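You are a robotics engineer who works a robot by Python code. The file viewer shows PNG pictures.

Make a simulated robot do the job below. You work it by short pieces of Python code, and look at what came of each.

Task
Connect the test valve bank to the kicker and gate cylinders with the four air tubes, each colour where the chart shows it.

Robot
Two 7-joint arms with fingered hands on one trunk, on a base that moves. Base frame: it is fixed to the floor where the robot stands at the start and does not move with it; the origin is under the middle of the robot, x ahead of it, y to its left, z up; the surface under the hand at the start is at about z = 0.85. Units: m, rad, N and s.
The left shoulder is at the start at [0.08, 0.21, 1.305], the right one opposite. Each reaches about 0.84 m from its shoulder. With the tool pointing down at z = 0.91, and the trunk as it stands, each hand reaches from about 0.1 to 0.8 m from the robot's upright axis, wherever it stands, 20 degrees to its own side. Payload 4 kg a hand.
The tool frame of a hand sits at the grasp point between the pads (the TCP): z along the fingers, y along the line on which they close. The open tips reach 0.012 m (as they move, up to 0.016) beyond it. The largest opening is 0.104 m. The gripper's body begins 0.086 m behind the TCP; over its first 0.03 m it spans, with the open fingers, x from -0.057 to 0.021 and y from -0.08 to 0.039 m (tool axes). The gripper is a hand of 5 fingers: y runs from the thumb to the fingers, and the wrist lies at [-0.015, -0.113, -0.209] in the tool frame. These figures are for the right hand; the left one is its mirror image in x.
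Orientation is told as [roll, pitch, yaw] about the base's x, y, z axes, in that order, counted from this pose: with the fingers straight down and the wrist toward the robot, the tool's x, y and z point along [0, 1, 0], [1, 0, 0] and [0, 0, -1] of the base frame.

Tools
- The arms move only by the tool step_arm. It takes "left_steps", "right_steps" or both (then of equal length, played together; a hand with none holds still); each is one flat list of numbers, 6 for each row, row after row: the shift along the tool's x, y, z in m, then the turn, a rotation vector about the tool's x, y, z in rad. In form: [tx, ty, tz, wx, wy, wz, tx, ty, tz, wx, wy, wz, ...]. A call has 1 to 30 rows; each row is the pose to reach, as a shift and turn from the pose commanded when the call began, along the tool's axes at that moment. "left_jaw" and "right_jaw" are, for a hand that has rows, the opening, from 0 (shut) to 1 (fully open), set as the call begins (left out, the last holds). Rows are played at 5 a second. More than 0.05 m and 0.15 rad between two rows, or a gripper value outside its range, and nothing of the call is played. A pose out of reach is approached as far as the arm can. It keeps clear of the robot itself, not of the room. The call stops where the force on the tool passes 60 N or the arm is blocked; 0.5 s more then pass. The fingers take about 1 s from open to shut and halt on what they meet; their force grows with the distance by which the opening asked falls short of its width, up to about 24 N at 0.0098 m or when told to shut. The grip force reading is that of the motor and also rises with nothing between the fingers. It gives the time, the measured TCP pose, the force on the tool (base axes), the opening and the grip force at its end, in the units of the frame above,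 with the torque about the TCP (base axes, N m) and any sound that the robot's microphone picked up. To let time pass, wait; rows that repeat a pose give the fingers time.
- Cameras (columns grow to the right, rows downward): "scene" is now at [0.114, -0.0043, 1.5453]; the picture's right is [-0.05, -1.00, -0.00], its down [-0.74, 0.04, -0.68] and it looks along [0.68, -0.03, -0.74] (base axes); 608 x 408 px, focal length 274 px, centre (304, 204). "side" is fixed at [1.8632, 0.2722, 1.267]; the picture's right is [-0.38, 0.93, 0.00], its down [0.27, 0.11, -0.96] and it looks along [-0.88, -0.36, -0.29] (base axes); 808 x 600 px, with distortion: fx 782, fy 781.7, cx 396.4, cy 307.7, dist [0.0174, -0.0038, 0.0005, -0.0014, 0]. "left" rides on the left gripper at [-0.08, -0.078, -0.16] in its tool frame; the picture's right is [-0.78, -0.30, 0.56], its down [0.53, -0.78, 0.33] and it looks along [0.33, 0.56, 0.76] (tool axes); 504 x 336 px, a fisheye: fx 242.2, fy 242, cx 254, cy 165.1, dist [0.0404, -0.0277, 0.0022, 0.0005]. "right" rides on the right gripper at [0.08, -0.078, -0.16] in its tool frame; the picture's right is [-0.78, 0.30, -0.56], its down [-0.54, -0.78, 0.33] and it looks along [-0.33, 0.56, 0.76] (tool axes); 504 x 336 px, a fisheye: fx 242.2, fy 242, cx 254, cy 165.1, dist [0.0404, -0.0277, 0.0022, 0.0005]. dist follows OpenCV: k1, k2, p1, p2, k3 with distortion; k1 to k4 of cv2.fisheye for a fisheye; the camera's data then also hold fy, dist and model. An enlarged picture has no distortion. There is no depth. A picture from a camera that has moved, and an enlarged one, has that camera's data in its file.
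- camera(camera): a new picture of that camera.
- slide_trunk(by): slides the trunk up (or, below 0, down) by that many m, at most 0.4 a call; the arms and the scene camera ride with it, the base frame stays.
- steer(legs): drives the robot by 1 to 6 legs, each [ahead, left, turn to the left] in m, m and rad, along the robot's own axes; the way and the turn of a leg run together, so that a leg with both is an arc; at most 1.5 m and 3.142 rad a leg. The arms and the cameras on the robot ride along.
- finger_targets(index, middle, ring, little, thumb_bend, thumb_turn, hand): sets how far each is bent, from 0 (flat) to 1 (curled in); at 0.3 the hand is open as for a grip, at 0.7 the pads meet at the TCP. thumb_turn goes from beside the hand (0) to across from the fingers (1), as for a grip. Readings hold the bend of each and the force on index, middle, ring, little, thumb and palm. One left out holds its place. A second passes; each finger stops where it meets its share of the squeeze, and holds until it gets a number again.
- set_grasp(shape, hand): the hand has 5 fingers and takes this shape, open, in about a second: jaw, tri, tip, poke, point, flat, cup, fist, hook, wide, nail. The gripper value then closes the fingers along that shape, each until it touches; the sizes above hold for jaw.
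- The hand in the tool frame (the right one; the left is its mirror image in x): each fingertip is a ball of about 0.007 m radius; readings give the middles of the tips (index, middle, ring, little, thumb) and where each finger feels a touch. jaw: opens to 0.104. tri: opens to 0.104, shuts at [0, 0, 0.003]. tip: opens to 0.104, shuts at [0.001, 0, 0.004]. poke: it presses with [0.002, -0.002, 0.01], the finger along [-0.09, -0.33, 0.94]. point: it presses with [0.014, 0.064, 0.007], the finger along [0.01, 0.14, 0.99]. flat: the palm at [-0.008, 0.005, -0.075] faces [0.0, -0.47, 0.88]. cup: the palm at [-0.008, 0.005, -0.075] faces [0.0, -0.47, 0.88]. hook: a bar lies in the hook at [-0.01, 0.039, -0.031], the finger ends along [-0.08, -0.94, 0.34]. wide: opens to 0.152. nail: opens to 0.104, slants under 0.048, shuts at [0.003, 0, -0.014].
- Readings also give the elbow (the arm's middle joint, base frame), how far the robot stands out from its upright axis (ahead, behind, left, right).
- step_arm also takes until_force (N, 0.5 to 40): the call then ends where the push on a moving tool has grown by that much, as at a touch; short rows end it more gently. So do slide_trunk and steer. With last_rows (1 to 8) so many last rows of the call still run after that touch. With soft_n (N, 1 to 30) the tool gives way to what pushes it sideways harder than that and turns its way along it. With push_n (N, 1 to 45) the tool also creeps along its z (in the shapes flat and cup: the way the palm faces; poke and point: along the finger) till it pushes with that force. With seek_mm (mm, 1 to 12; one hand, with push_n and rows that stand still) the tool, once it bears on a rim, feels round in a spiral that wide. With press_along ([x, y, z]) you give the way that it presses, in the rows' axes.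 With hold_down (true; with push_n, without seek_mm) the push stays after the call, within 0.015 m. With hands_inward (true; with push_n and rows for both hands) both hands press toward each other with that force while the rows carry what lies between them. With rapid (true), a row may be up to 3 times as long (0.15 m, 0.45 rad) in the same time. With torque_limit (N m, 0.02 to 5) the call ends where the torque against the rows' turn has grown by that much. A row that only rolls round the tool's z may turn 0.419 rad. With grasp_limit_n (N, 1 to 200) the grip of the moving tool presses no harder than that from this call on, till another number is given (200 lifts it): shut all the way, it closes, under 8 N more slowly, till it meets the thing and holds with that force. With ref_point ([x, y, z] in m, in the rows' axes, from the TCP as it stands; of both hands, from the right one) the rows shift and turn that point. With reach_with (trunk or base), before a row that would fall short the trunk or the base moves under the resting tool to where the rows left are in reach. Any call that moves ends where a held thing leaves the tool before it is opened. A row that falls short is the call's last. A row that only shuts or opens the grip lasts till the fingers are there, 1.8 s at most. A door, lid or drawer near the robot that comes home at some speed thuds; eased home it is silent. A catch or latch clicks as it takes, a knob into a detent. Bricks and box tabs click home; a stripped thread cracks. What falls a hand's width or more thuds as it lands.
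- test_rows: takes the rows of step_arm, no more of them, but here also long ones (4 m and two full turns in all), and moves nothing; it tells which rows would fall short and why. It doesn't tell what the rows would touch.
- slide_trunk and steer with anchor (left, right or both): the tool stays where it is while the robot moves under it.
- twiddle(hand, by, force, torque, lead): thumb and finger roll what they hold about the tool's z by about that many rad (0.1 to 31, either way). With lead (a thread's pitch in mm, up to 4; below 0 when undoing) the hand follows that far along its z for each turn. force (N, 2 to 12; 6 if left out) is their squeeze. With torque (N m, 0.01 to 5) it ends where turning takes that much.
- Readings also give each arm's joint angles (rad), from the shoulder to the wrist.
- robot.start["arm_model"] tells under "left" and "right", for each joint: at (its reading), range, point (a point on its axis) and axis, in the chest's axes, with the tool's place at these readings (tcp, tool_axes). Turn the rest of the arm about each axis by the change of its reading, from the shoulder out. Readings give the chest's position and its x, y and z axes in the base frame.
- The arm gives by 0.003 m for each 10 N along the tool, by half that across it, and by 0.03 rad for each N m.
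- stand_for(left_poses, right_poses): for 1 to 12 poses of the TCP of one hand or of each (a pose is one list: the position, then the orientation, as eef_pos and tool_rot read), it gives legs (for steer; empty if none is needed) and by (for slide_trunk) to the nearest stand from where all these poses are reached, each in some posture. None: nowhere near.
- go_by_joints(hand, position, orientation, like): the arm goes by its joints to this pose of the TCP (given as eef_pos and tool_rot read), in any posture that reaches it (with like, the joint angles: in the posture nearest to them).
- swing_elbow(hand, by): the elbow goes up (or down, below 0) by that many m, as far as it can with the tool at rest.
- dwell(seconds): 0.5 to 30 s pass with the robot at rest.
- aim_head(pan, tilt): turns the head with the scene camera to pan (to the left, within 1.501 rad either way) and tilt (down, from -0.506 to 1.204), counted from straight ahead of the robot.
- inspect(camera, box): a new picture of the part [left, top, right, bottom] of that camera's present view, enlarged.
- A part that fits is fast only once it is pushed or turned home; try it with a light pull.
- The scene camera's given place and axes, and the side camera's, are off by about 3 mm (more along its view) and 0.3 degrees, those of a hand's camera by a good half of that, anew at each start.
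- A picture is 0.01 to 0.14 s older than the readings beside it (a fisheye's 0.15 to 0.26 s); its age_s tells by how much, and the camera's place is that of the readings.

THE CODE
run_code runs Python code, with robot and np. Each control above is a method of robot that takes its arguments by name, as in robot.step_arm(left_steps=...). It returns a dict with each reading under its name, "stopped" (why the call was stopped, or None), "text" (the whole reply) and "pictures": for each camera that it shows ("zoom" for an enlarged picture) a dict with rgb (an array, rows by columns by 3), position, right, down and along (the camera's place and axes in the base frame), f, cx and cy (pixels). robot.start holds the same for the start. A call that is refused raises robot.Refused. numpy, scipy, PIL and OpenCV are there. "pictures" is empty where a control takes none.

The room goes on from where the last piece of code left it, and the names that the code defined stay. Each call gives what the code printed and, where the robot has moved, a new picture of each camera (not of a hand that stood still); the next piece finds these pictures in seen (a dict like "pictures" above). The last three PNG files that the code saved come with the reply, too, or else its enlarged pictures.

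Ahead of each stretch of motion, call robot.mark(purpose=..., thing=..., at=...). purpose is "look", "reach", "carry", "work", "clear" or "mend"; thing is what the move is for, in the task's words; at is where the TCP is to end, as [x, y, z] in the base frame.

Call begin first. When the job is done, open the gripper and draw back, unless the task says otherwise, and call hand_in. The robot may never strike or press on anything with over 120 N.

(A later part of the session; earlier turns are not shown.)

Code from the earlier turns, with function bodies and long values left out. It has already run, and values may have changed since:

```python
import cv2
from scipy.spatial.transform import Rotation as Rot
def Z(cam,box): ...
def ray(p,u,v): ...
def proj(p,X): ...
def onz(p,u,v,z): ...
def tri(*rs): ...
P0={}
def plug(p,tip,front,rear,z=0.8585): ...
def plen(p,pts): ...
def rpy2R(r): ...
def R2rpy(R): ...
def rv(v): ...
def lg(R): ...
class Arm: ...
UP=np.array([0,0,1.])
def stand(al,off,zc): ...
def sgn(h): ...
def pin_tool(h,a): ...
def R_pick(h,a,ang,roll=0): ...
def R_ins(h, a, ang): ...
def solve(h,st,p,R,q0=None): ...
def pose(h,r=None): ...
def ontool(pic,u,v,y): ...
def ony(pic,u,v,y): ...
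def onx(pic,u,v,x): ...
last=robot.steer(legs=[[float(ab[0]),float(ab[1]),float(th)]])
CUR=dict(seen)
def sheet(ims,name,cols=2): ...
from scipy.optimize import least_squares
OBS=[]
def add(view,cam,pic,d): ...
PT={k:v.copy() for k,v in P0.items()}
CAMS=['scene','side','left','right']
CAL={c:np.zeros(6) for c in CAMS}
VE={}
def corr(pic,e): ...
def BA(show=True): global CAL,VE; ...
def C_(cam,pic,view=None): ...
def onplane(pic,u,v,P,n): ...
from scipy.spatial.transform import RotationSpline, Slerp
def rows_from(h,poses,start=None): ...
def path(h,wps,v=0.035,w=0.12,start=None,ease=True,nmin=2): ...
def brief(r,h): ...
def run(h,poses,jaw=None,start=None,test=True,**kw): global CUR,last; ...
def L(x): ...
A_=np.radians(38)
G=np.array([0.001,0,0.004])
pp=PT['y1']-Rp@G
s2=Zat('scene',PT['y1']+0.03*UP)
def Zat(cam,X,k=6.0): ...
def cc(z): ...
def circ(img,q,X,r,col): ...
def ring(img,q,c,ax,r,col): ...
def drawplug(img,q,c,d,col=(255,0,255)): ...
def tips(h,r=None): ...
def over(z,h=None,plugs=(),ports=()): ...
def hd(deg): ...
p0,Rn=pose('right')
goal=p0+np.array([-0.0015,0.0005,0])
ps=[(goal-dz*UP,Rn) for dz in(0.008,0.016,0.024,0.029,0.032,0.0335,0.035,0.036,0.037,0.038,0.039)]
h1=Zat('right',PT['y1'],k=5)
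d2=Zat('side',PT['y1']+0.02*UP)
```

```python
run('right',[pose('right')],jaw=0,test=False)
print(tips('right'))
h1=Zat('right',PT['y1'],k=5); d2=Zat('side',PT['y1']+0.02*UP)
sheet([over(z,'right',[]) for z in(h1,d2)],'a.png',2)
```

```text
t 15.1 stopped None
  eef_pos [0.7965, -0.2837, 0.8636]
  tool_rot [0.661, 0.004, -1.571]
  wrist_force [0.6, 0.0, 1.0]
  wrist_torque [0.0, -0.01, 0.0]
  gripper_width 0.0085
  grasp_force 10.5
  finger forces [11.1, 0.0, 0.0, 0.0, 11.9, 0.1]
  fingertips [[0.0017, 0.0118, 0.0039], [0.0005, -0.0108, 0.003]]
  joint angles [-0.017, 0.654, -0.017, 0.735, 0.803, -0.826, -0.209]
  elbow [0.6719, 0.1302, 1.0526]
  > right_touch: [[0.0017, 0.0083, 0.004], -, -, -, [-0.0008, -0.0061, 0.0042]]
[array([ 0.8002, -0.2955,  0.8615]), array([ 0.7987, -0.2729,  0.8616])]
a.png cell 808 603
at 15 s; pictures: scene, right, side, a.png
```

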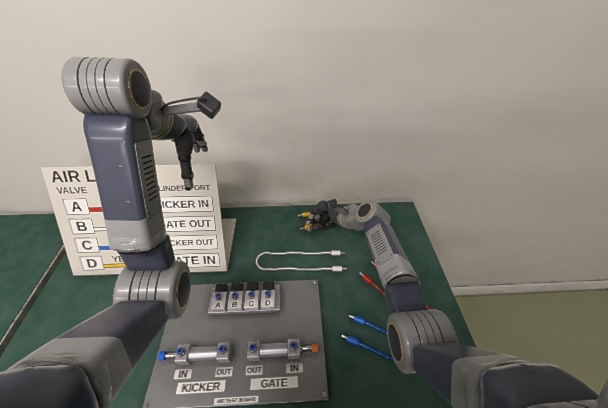

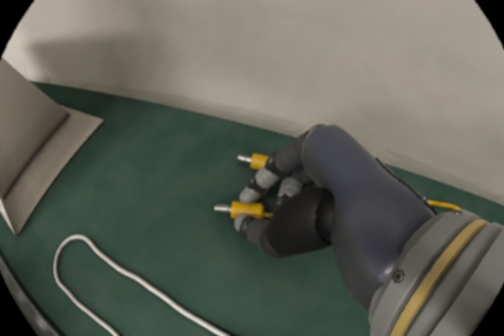

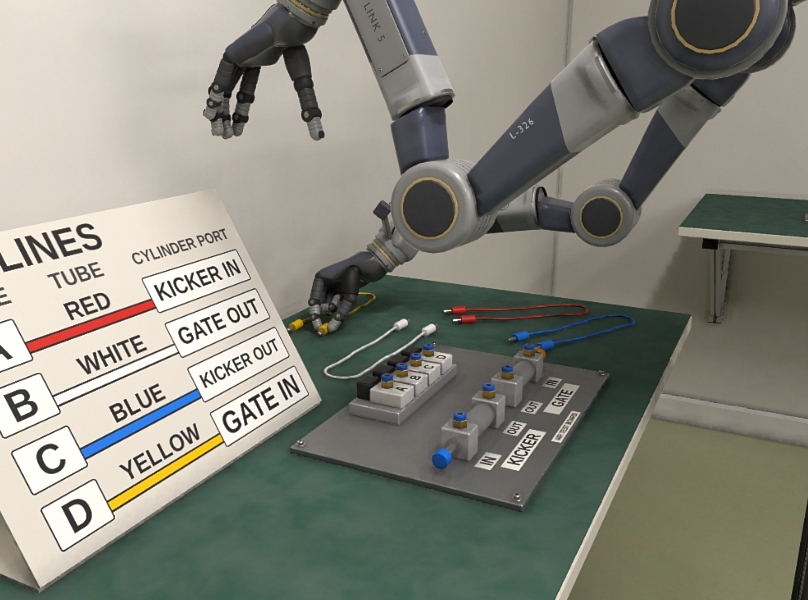

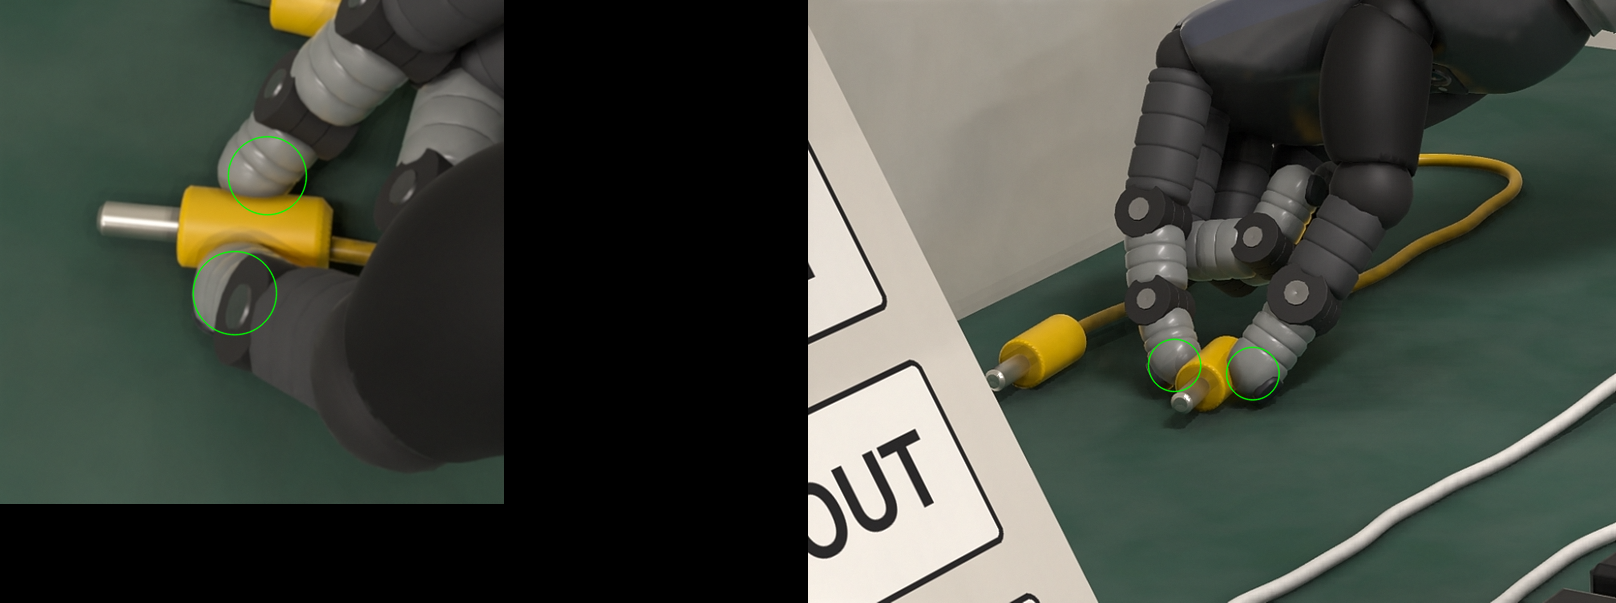

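```python
def BA(show=True):
    global CAL,VE
    views=sorted({o[0] for o in OBS}); keys=sorted({o[3] for o in OBS})
    def unpack(x):
        return ({c:x[6*i:6*i+6] for i,c in enumerate(CAMS)},{v:x[24+6*i:30+6*i] for i,v in enumerate(views)},{k:x[24+6*len(views)+3*i:27+6*len(views)+3*i] for i,k in enumerate(keys)})
    def res(x):
        C,V,X=unpack(x); r=[]; cache={}
        for v,c,pic,k,uv in OBS:
            if id(pic) not in cache: cache[id(pic)]=corr(pic,C[c]+V[v])
            r+=list((proj(cache[id(pic)],X[k])-uv)/max(0.8,0.0002*pic['f']/np.linalg.norm(X[k]-pic['position'])))
        for c in CAMS:
            s=1 if c in('scene','side') else 0.6
            r+=list(C[c]/(s*np.array([.003,.003,.005,.005,.005,.005])))
        for v in views: r+=list(V[v]/(np.array([.0007]*3+[.0015]*3)*(0.01 if v=='side' else 1)))
        pz=[X[k][2] for k in P0 if k in X]; r+=list((pz-np.mean(pz))/0.0004)
        sz=[X[k][2] for k in keys if k[0] in 'ywbr' and len(k)==2]; r+=list((sz-np.mean(sz))/0.0003)
        r.append((np.mean(sz)-0.8575)/0.0003)
        return np.array(r)
    x0=np.r_[np.concatenate([CAL[c] for c in CAMS]),np.concatenate([VE.get(v,np.zeros(6)) for v in views]),np.concatenate([PT[k] for k in keys])]
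    s=least_squares(res,x0,x_scale=0.003)
    CAL,VE,X=unpack(s.x); PT.update(X)
    if show:
        print('rms',np.sqrt(np.mean(s.fun[:2*len(OBS)]**2)))
        for c in CAMS: print(c,CAL[c])
        for k in keys: print(k,PT[k])
p0,Rn=pose('right')
Ri=R_ins('right',A_,np.radians(70))
hov=PT['D']+(0.028+0.022)*UP-Ri@G
mid=Slerp([0,1],Rot.from_matrix(np.array([Rn,Ri])))
ps=path('right',[(p0+0.03*UP,Rn),(np.array([0.835,-0.21,0.965]),mid(0.35).as_matrix()),(hov+[-0.02,-0.03,0.025],mid(0.85).as_matrix()),(hov,Ri)],v=0.025,w=0.11); print(len(ps))
robot.mark(purpose="carry",thing="yellow air tube",at=L(hov))
t=robot.test_rows(right_steps=rows_from('right',ps))['text']; print(t)
if t.startswith('every row'):
    run('right',ps,test=False)
    h1=Zat('right',PT['D']+0.03*UP,k=5); d2=Zat('side',PT['D']+0.04*UP)
    sheet([over(z,'right',[],['D']) for z in(h1,d2)],'a.png',2)
```

```text
21
every row is in reach
right fingertips at the last pose, as now bent (base frame): [[0.944, -0.062, 0.956], [0.942, -0.021, 0.999], [0.938, -0.023, 1.016], [0.936, -0.024, 1.028], [0.922, -0.054, 0.958]]
t 19.9 stopped None
  eef_pos [0.934, -0.0559, 0.9593]
  tool_rot [-0.906, -0.002, -0.348]
  wrist_force [-0.5, 0.4, -0.9]
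  wrist_torque [0.03, -0.01, -0.03]
  gripper_width 0.0071
  grasp_force 12.9
  finger forces [9.1, 0.1, 0.1, 0.0, 9.9, 0.0]
  fingertips [[0.0016, 0.0102, 0.0042], [0.001, -0.0098, 0.0029]]
  joint angles [-0.326, -0.035, -0.614, 1.857, -0.518, -0.876, -0.571]
  elbow [0.6666, 0.3205, 1.0057]
  > right_touch: [[-0.0002, 0.0066, 0.0066], -, -, -, [-0.0004, -0.0058, 0.0046]]
a.png cell 808 603
at 21 s; pictures: scene, right, side, a.png
```

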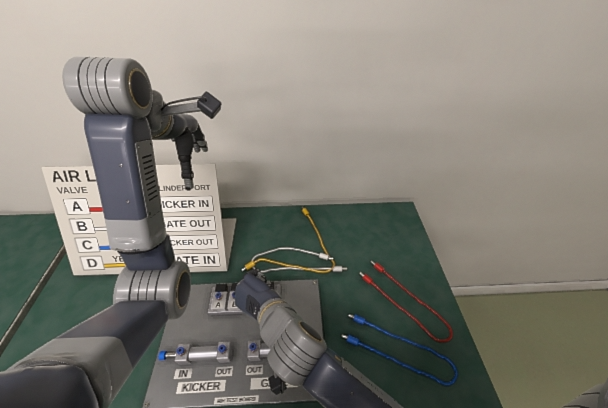

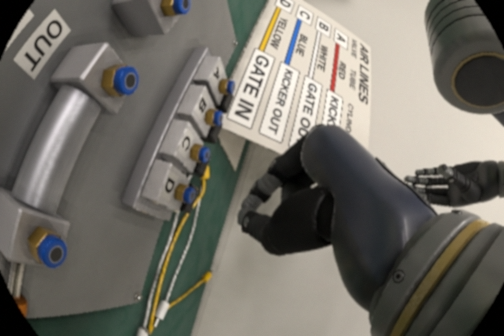

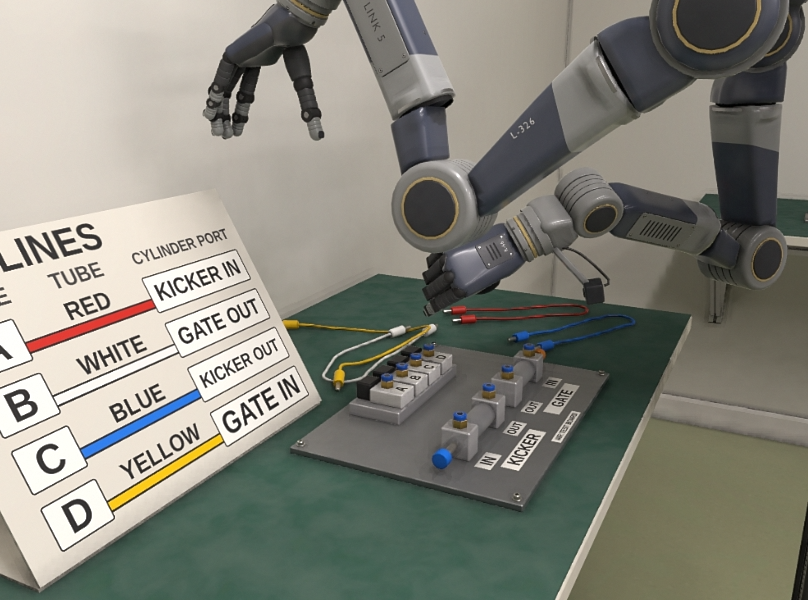

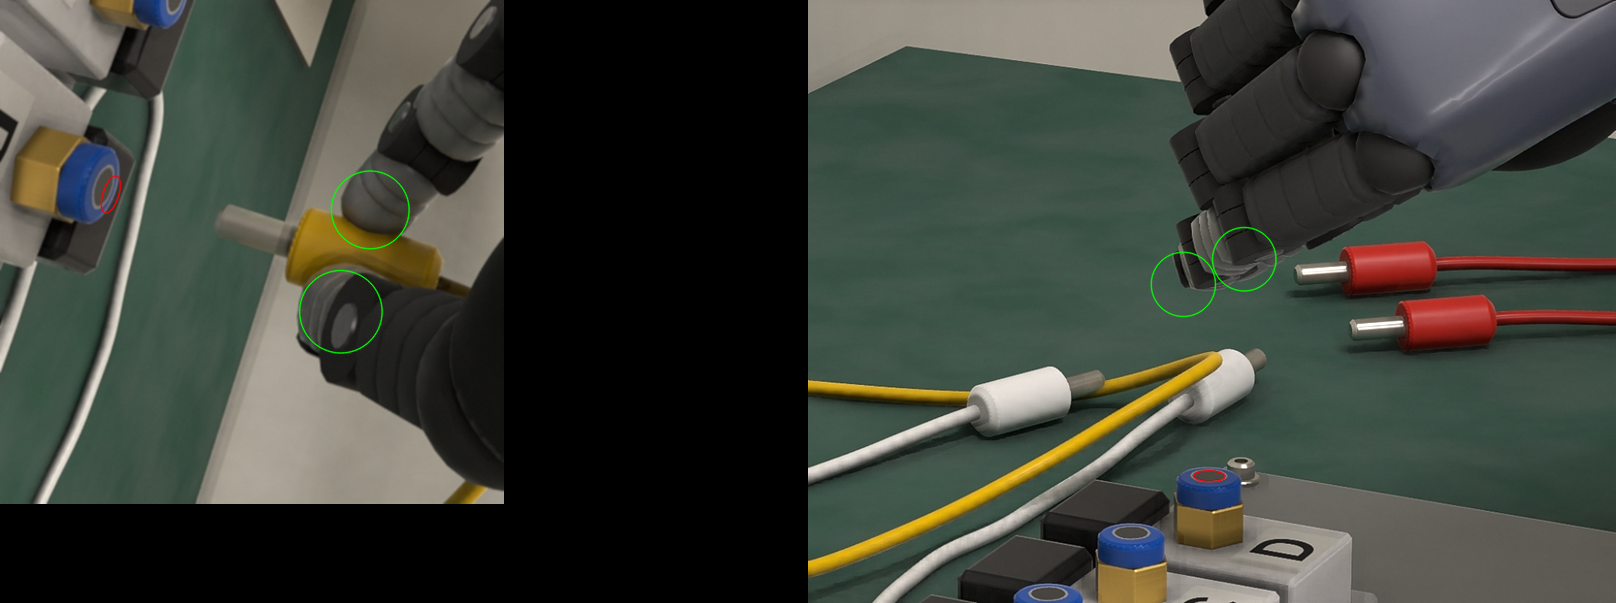

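```python
BA()
a1=Z("scene",[232,230,333,298]); a2=Z("scene",[275,200,376,280]); a3=Z("side",[315,305,450,405]); a4=Z("left",[380,95,504,250])
for z,c in((a1,'scene'),(a2,'scene'),(a3,'side'),(a4,'left')): z['cam']=c
sheet([a1,a2,a3,a4],'a.png',2)
```

```text
rms 0.620352990470066
scene [ 0.0006 -0.0006 -0.0011  0.0031  0.0005 -0.0011]
side [ 0.0004  0.0045  0.0004 -0.0004  0.003   0.0014]
left [ 0.0001  0.0013  0.0007 -0.0007 -0.0021  0.0009]
right [-0.0015 -0.001  -0.001   0.0011 -0.0014  0.0013]
A [ 1.0537 -0.0682  0.9059]
B [ 1.0139 -0.0649  0.9059]
C [ 0.9739 -0.0615  0.9059]
D [ 0.9341 -0.0581  0.906 ]
GI [0.8834 0.0667 0.9059]
GO [0.9712 0.0593 0.906 ]
KI [1.125  0.0464 0.9059]
KO [1.0366 0.0537 0.9058]
b1 [0.7442 0.062  0.8578]
b2 [0.7172 0.0177 0.8574]
r1 [ 0.6652 -0.0847  0.8575]
r2 [ 0.6229 -0.1151  0.8575]
w1 [ 0.7408 -0.1272  0.8575]
w2 [ 0.7333 -0.1787  0.8577]
y1 [ 0.7993 -0.2845  0.8576]
y2 [ 0.7993 -0.3367  0.8575]
a.png cell 808 603
at 21 s; pictures: a.png
```

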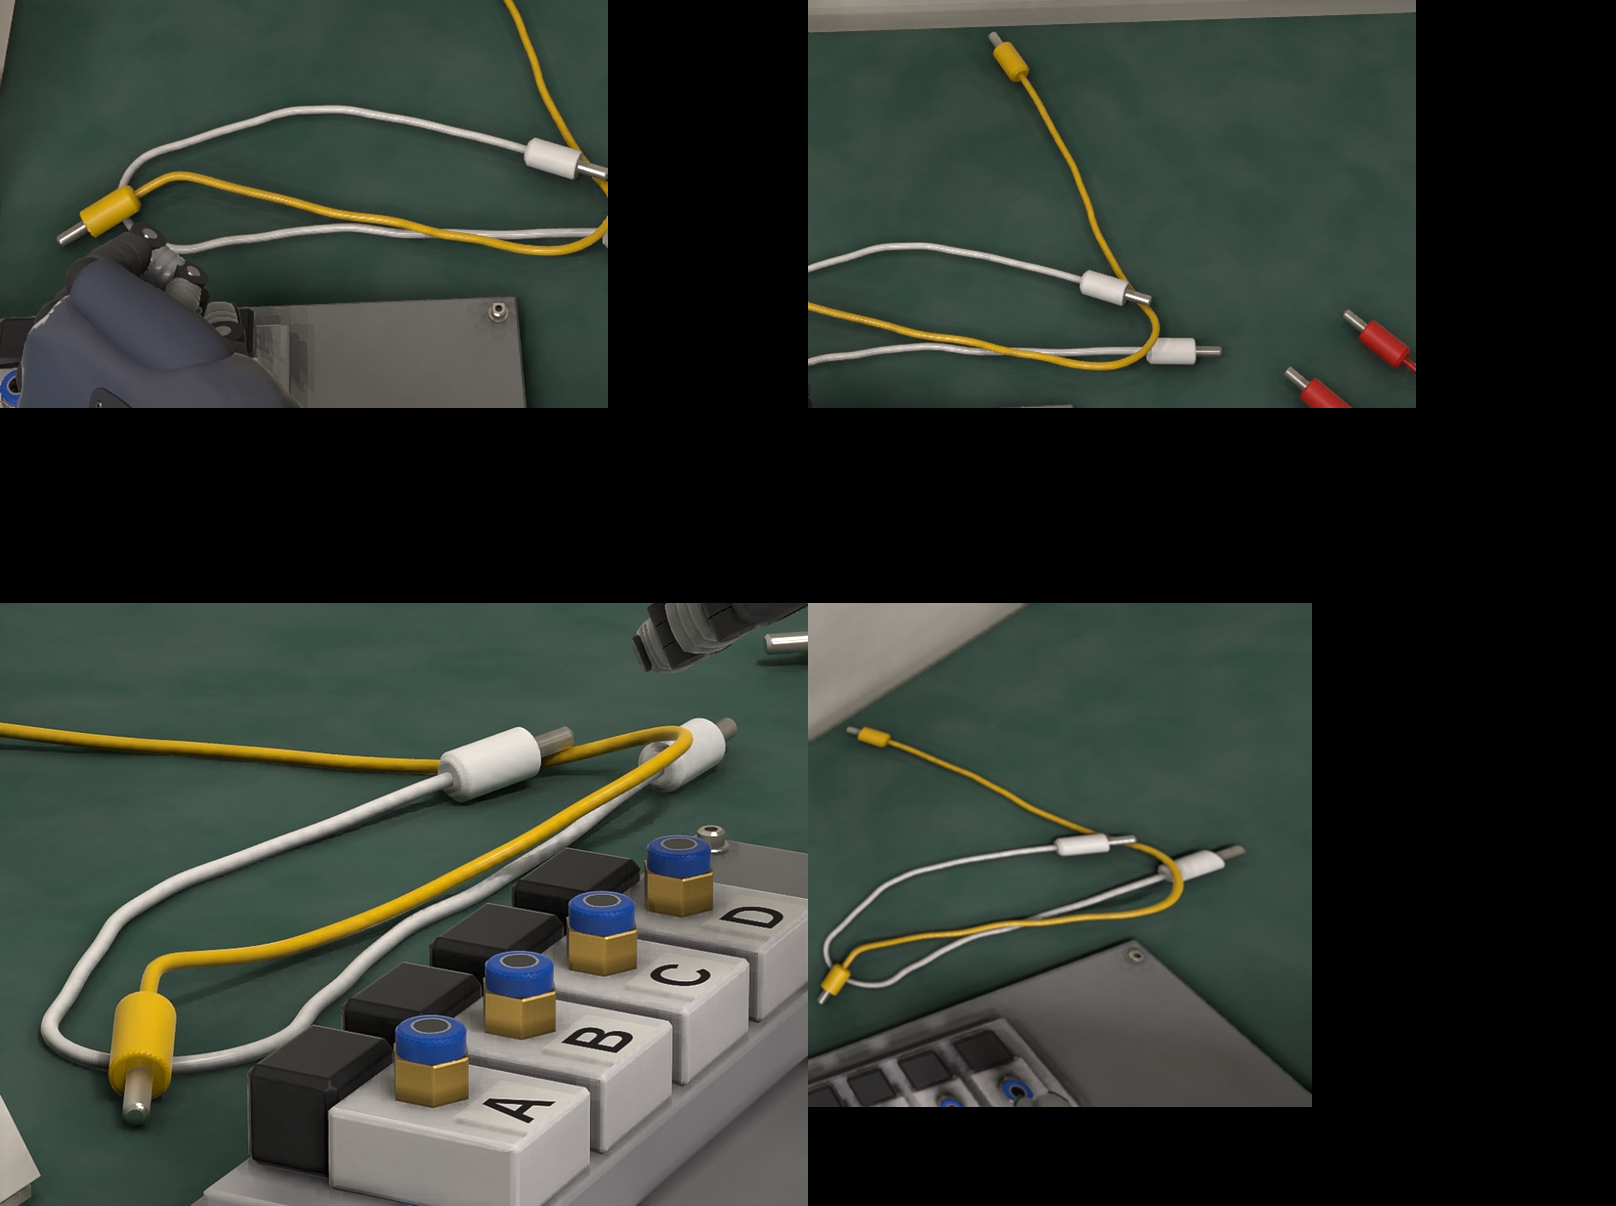

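```python
def fitplug(obs,c0,d0,prior=None):
    # obs: (zoom, s along the axis from the sleeve's middle, pixel)
    d0=np.array(d0,float);d0/=np.linalg.norm(d0); u=np.cross(d0,[0.3,0.5,0.8]);u/=np.linalg.norm(u);v=np.cross(d0,u)
    qs=[cc(o[0]) for o in obs]
    def un(x): d=d0+x[3]*u+x[4]*v; return x[:3],d/np.linalg.norm(d)
    def res(x):
        c,d=un(x); r=[]
        for q,(z,s,uv) in zip(qs,obs):
            sc=np.linalg.norm(c-q['position'])/q['f']
            r+=list((proj(q,c+s*d)-uv)*sc/0.0003)
        r+=list(x[3:]/0.5)
        if prior: r+=list(prior(c,d))
        return np.array(r)
    s=least_squares(res,np.r_[c0,0,0],x_scale=[.001]*3+[.03]*2); c,d=un(s.x)
    print('c',c,'d',d,'heading',np.degrees(np.arctan2(d[1],d[0])).round(1),'pitch',np.degrees(np.arcsin(d[2])).round(1),'res mm',(s.fun[:2*len(obs)]*0.3).round(1))
    return c,d
c,d=fitplug([(a1,0.028,(60,241)),(a1,0,(110,210)),(a3,0.028,(135,510)),(a3,0,(143,438)),(a4,0,(28,377)),(a4,0.028,(14,399))],[0.975,-0.16,0.862],hd(28))
sheet([over(z,None,[(c,d)]) for z in(a1,a3,a4)],'a.png',2)
q=cc(a1)
print('white U',[onz(q,*uv,0.852).round(3) for uv in [(150,155),(122,190),(135,228),(185,248)]])
```

```text
c [ 0.9827 -0.1686  0.8608] d [ 0.8924  0.3707 -0.2575] heading 22.6 pitch -14.9 res mm [ 0.3  0.7  1.1 -0.5  0.3  0.5  0.1 -0.6  0.5 -0.8 -1.7  1.3]
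a.png cell 808 603
white U [array([ 0.965, -0.202,  0.852]), array([ 0.979, -0.184,  0.852]), array([ 0.973, -0.162,  0.852]), array([ 0.95 , -0.149,  0.852])]
at 21 s; pictures: a.png
```

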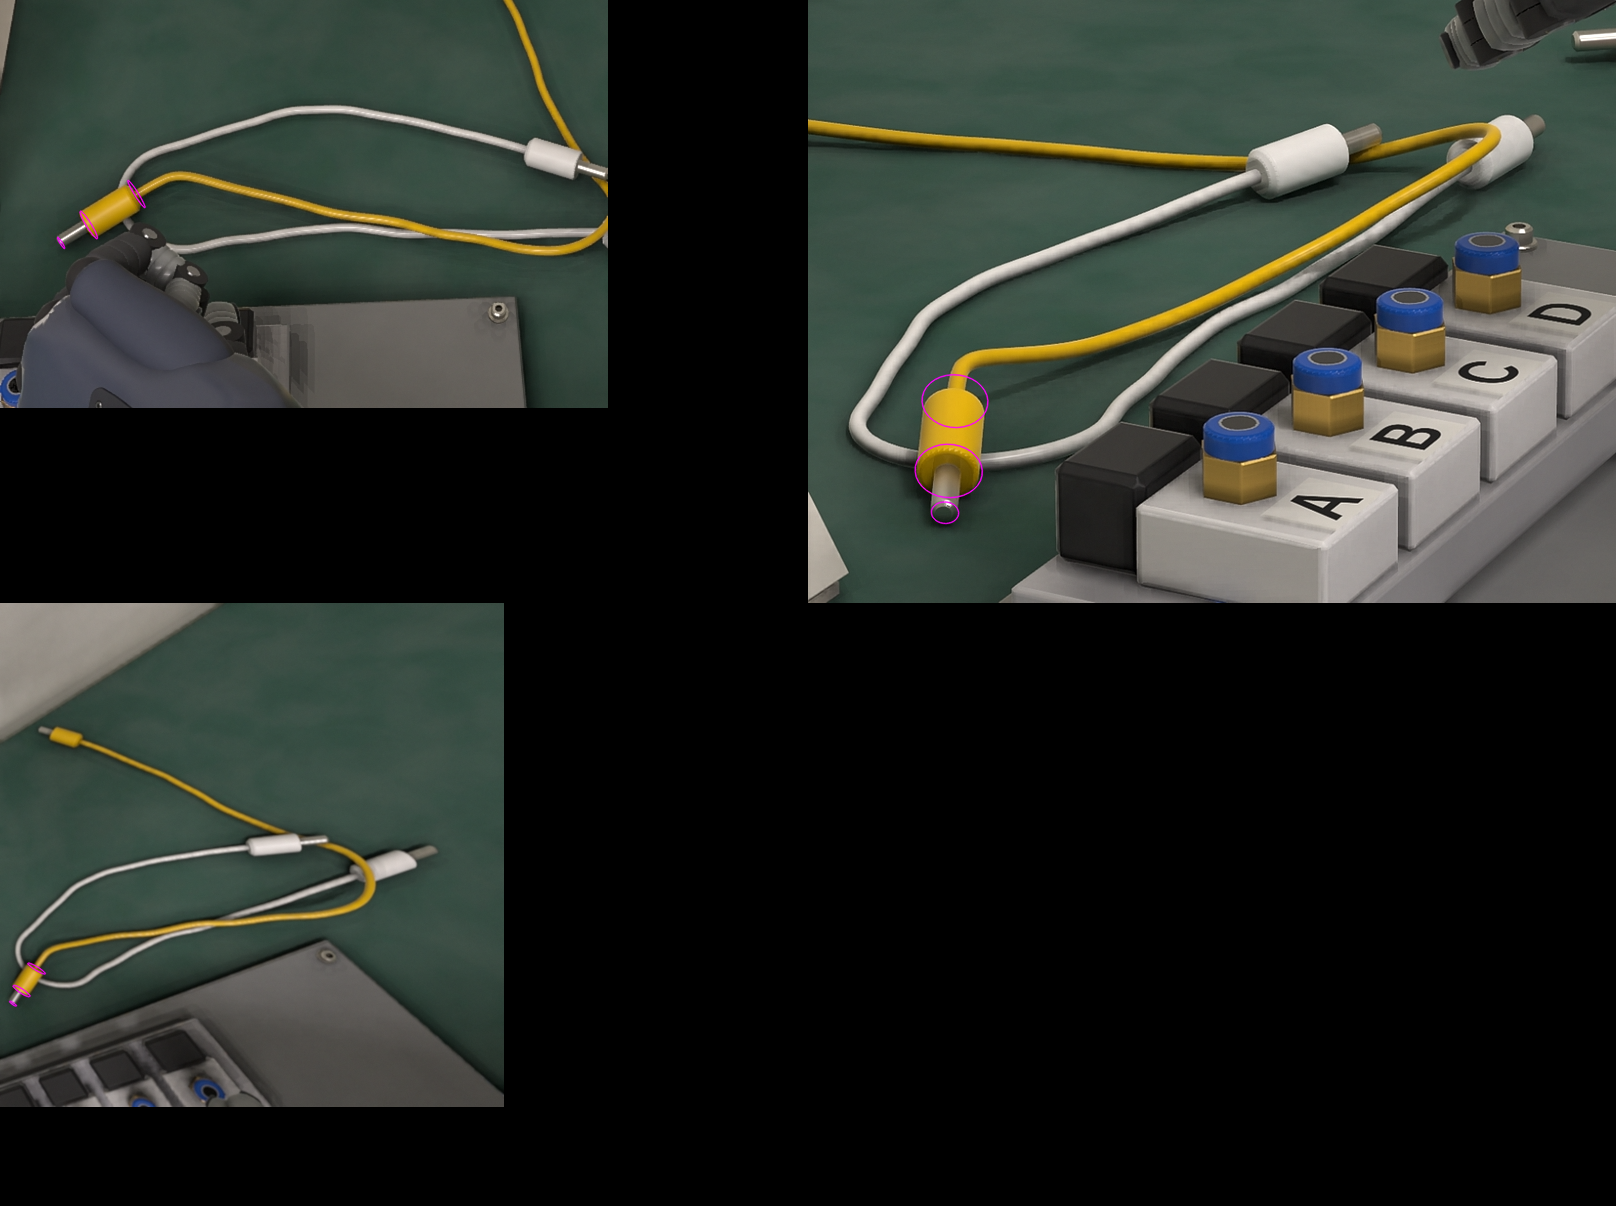

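```python
def go(h,ps,jaw=None,**kw):
    t=robot.test_rows(**{h+'_steps':rows_from(h,ps)})['text']
    if not t.startswith('every row'):
        print('NOT RUN:',t); return None
    return run(h,ps,jaw=jaw,test=False,**kw)
def midR(Ra,Rb,t): return Slerp([0,1],Rot.from_matrix(np.array([Ra,Rb])))(t).as_matrix()
cy=np.array([0.983,-0.1686,0.8605]); dy=d
p0,Rn=pose('right')
Rp=R_pick('right',np.radians(32),np.radians(22)); pp=cy-Rp@G
ps=path('right',[(np.array([0.968,-0.135,0.96]),midR(Rn,Rp,0.72)),(pp+0.028*UP,Rp)],w=0.125)
robot.mark(purpose="mend",thing="yellow air tube",at=L(pp))
if go('right',ps,jaw=0.26):
    h1=Zat('right',cy+0.01*UP,k=5); d2=Zat('side',cy+0.025*UP); s2=Zat('scene',cy)
    sheet([over(z,'right',[(cy,dy)]) for z in(h1,d2,s2)],'a.png',2); print(tips('right'))
```

```text
t 24.5 stopped None
  eef_pos [0.9796, -0.1704, 0.8938]
  tool_rot [0.555, 0.001, -1.189]
  wrist_force [1.3, 0.1, 0.0]
  wrist_torque [-0.02, 0.0, 0.0]
  gripper_width 0.0282
  grasp_force 0.1
  finger forces [0.1, 0.1, 0.1, 0.1, 0.0, 0.0]
  fingertips [[-0.0001, 0.0197, 0.0042], [0.0005, -0.0216, 0.0029]]
  joint angles [-0.29, 0.518, -0.213, 1.094, 0.642, -0.944, 0.03]
  elbow [0.7072, 0.1669, 1.0356]
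a.png cell 808 603
[array([ 0.9889, -0.1879,  0.8902]), array([ 0.9734, -0.1496,  0.8916])]
at 25 s; pictures: scene, right, side, a.png
```

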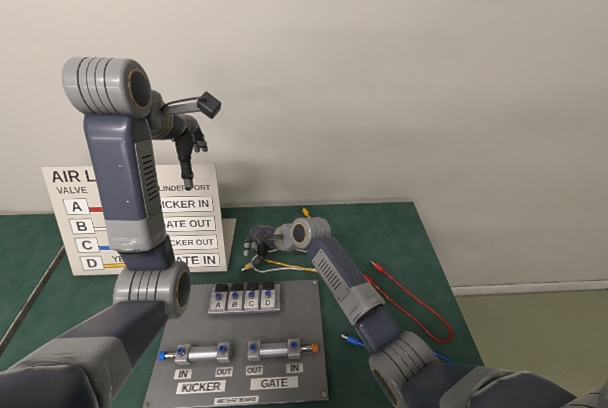

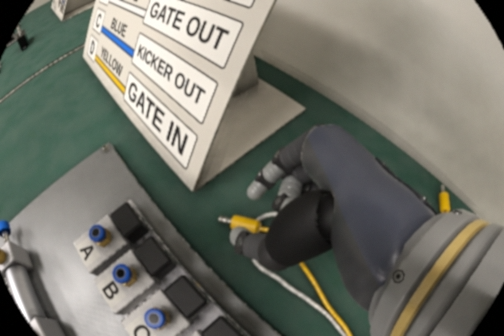

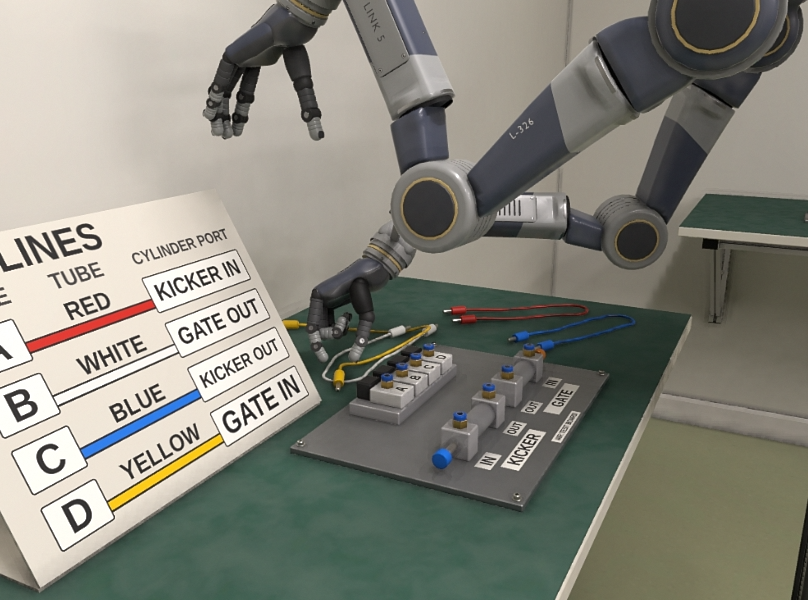

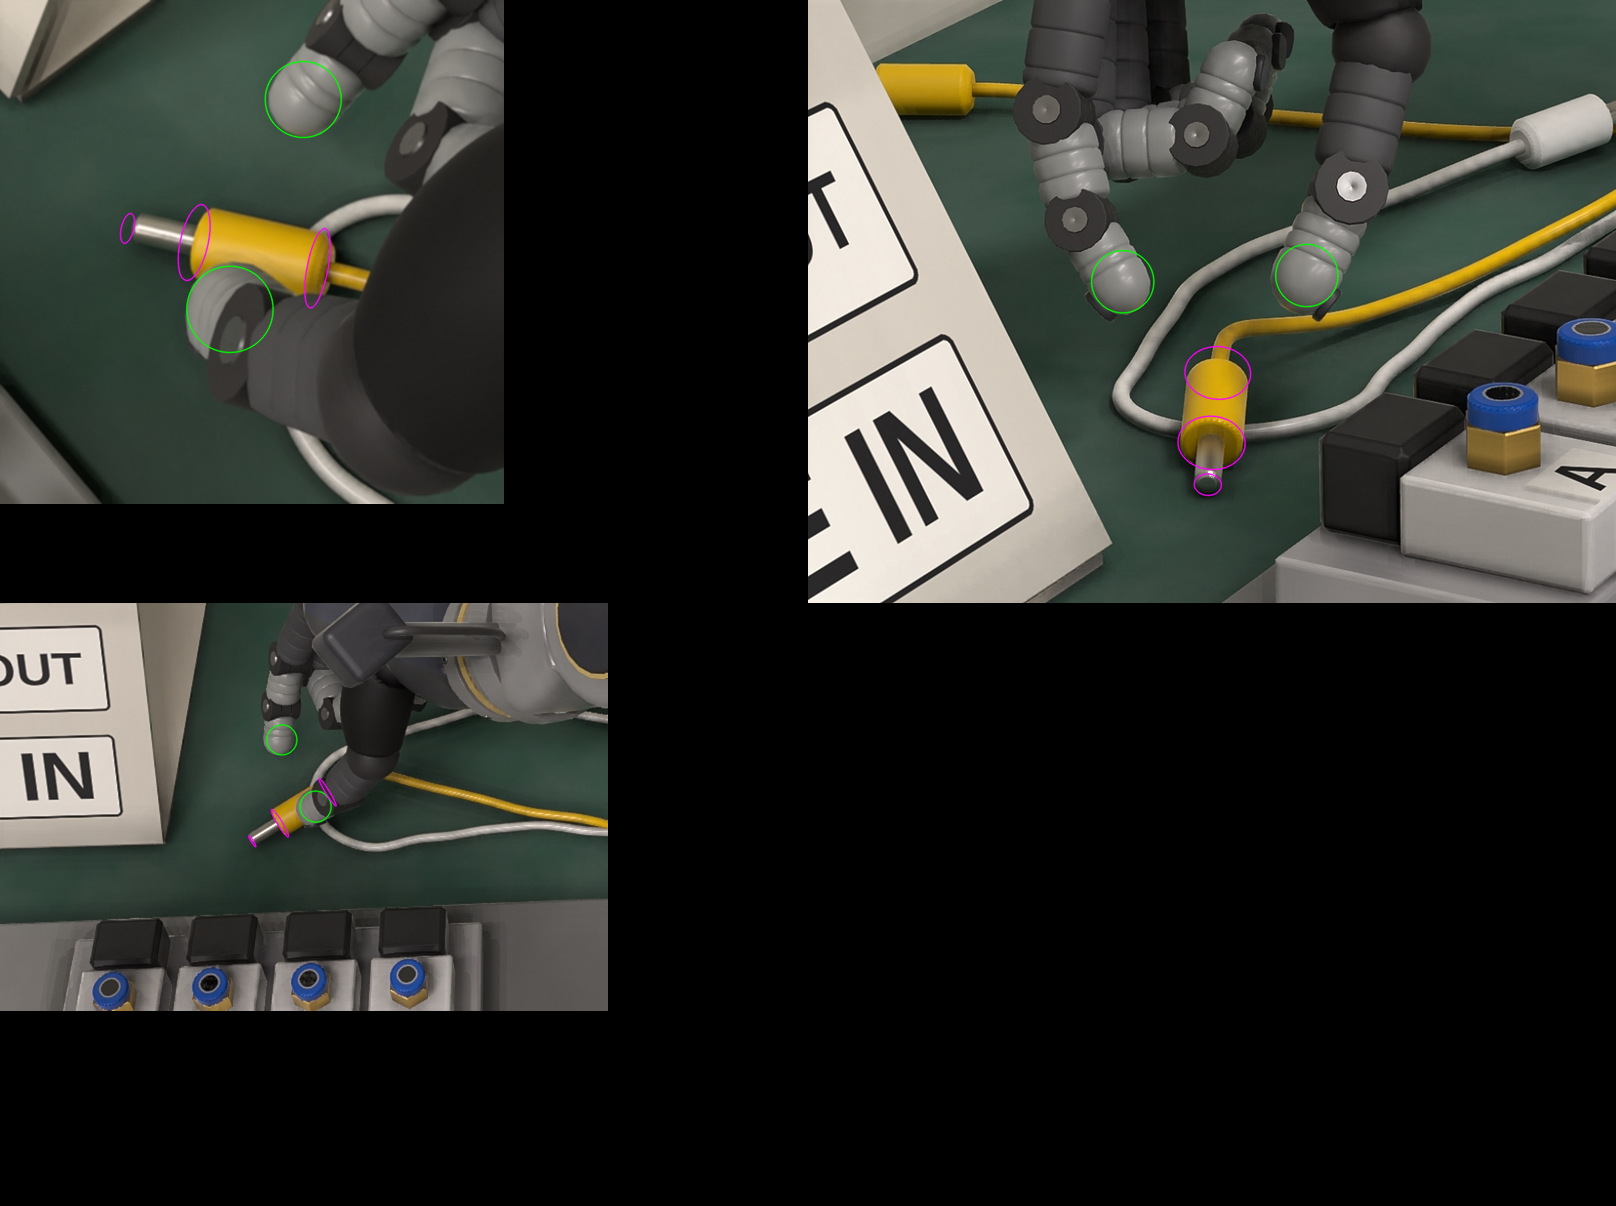

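```python
p0,Rn=pose('right')
goal=p0+np.array([0.001,0.0,0]); 
ps=[(goal-dz*UP,Rn) for dz in(0.008,0.016,0.023,0.027,0.029,0.0305,0.032,0.033,0.034,0.035,0.036)]
run('right',ps,test=False,until_force=3)
print(tips('right'))
h1=Zat('right',cy,k=6); d2=Zat('side',cy+0.02*UP)
sheet([over(z,'right',[]) for z in(h1,d2)],'a.png',2)
```

```text
t 27.1 stopped stopped in row 9 (right hand): the force on the tool changed by as much as was asked; the commanded pose now lies on the row's line, as far along as the tool got
  eef_pos [0.9819, -0.17, 0.8629]
  tool_rot [0.553, 0.001, -1.189]
  wrist_force [0.0, 0.2, -0.4]
  wrist_torque [0.03, -0.01, 0.0]
  gripper_width 0.0284
  grasp_force 0.0
  finger forces [0.0, 0.1, 0.0, 0.1, 0.1, 0.1]
  fingertips [[-0.0001, 0.0197, 0.0042], [0.0005, -0.0216, 0.0029]]
  joint angles [-0.302, 0.515, -0.209, 0.998, 0.681, -0.86, -0.037]
  elbow [0.7072, 0.1678, 1.0356]
[array([ 0.9912, -0.1875,  0.8593]), array([ 0.9757, -0.1492,  0.8607])]
a.png cell 808 603
at 27 s; pictures: scene, right, side, a.png
```

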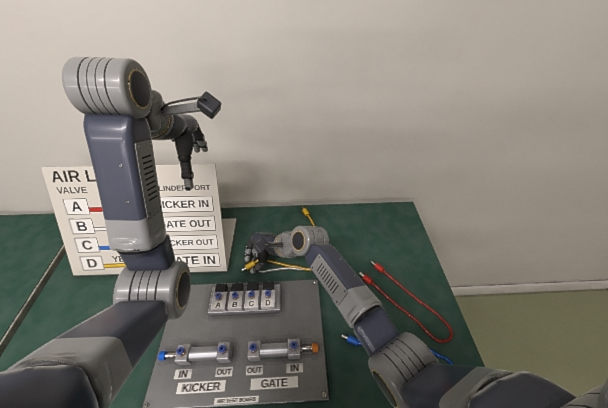

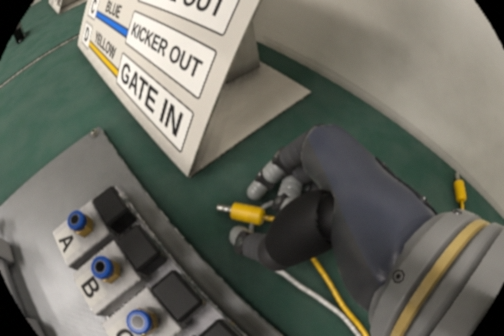

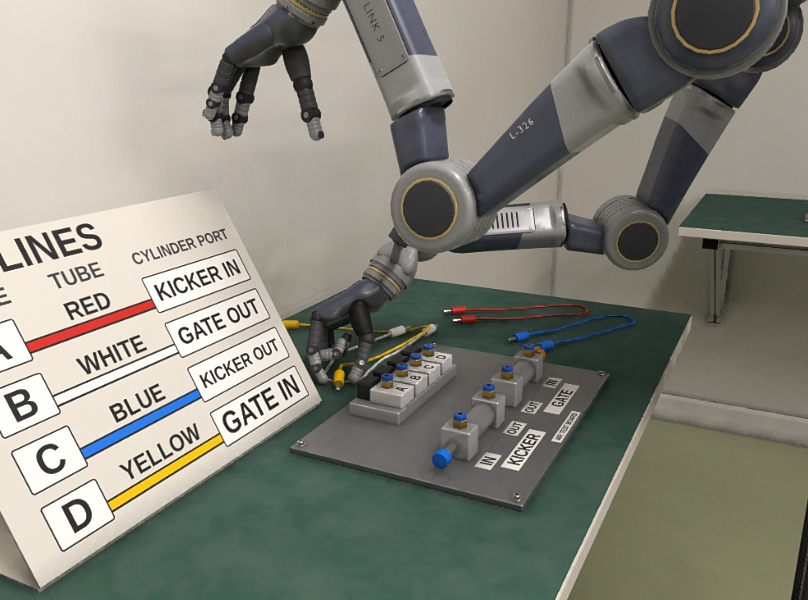

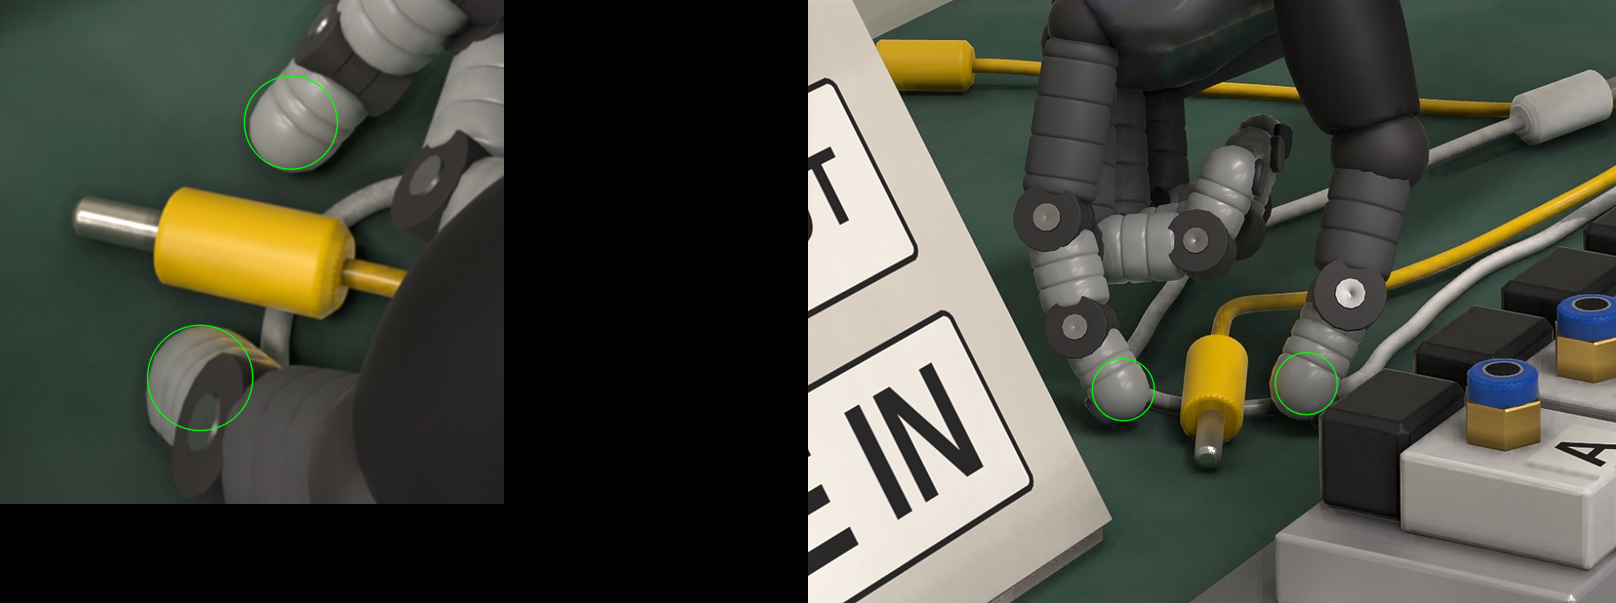

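```python
run('right',[pose('right')],jaw=0,test=False,grasp_limit_n=6)
print(tips('right'))
h1=Zat('right',cy,k=6); d2=Zat('side',cy+0.02*UP)
sheet([over(z,'right',[]) for z in(h1,d2)],'a.png',2)
```

```text
t 28.0 stopped None
  eef_pos [0.981, -0.169, 0.8627]
  tool_rot [0.553, 0.001, -1.189]
  wrist_force [-0.7, 0.7, 0.4]
  wrist_torque [0.04, 0.0, 0.0]
  gripper_width 0.0116
  grasp_force 1.4
  finger forces [1.0, 0.0, 0.0, 0.0, 1.6, 0.0]
  fingertips [[0.0011, 0.0119, 0.0043], [-0.0005, -0.0156, 0.0031]]
  joint angles [-0.3, 0.511, -0.209, 1.002, 0.679, -0.86, -0.037]
  elbow [0.7098, 0.1679, 1.0359]
  > right_touch: [[-0.0006, 0.0064, 0.0047], -, -, -, [-0.003, -0.0129, 0.0085]]
[array([ 0.9884, -0.1789,  0.8596]), array([ 0.9763, -0.1541,  0.8598])]
a.png cell 808 603
at 28 s; pictures: scene, right, side, a.png
```

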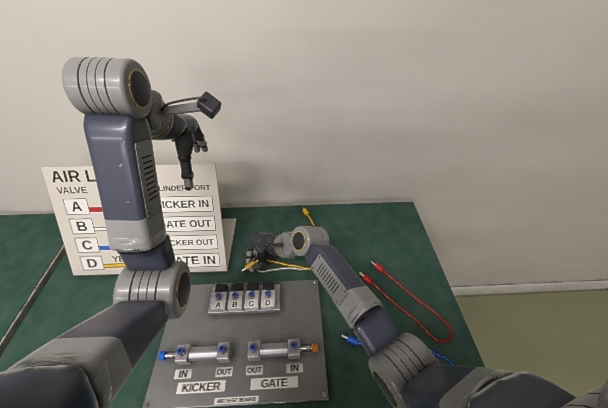

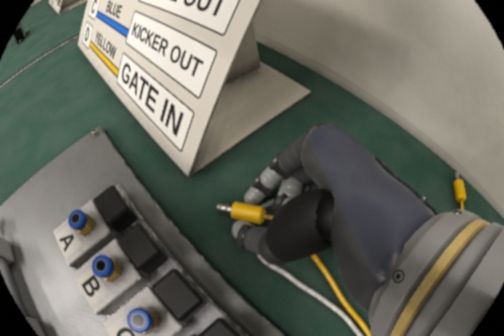

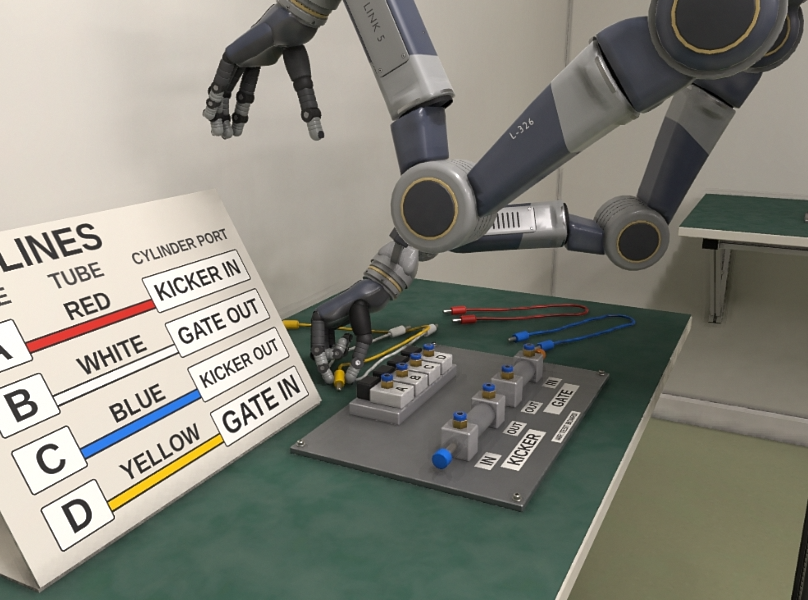

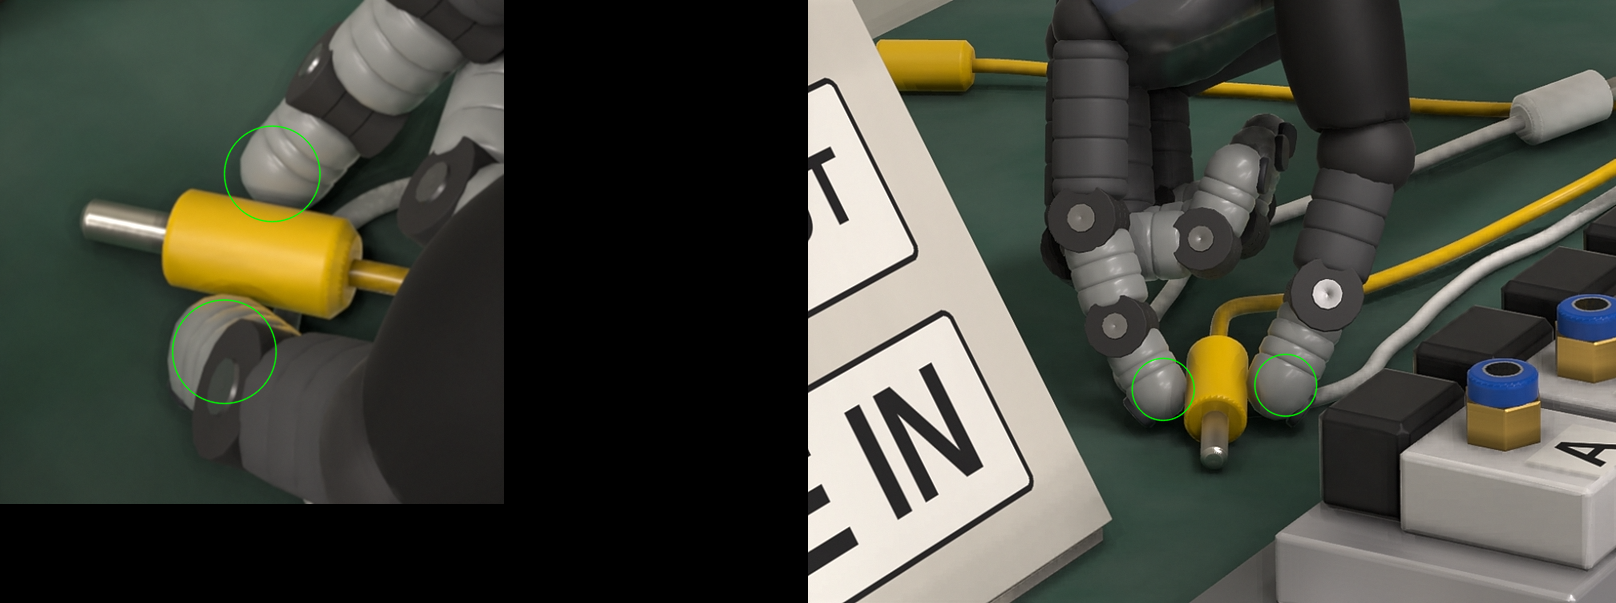

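```python
p0,Rn=pose('right')
ps=[(p0+dz*UP,Rn) for dz in(0,0,0.0005,0.003,0.009,0.018,0.028,0.035)]
run('right',ps,jaw=0,test=False)
T=tips('right'); print(T); m=(T[0]+T[1])/2
h1=Zat('right',m,k=6); d2=Zat('side',m+0.02*UP)
sheet([over(z,'right',[]) for z in(h1,d2)],'a.png',2)
```

```text
t 30.1 stopped None
  eef_pos [0.9797, -0.1713, 0.8962]
  tool_rot [0.555, -0.001, -1.187]
  wrist_force [-0.1, 0.0, -0.3]
  wrist_torque [-0.02, 0.0, 0.05]
  gripper_width 0.0092
  grasp_force 3.6
  finger forces [2.9, 0.1, 0.1, 0.0, 2.8, 0.0]
  fingertips [[0.0009, 0.0105, 0.0041], [-0.0005, -0.0156, 0.0031]]
  joint angles [-0.291, 0.52, -0.211, 1.108, 0.632, -0.955, 0.044]
  elbow [0.7076, 0.1669, 1.0342]
  > right_touch: [[0.0001, 0.0059, 0.0042], -, -, -, [-0.0001, -0.0078, 0.0031]]
[array([ 0.9863, -0.1799,  0.8932]), array([ 0.975 , -0.1564,  0.8933])]
a.png cell 808 603
at 30 s; pictures: scene, right, side, a.png
```

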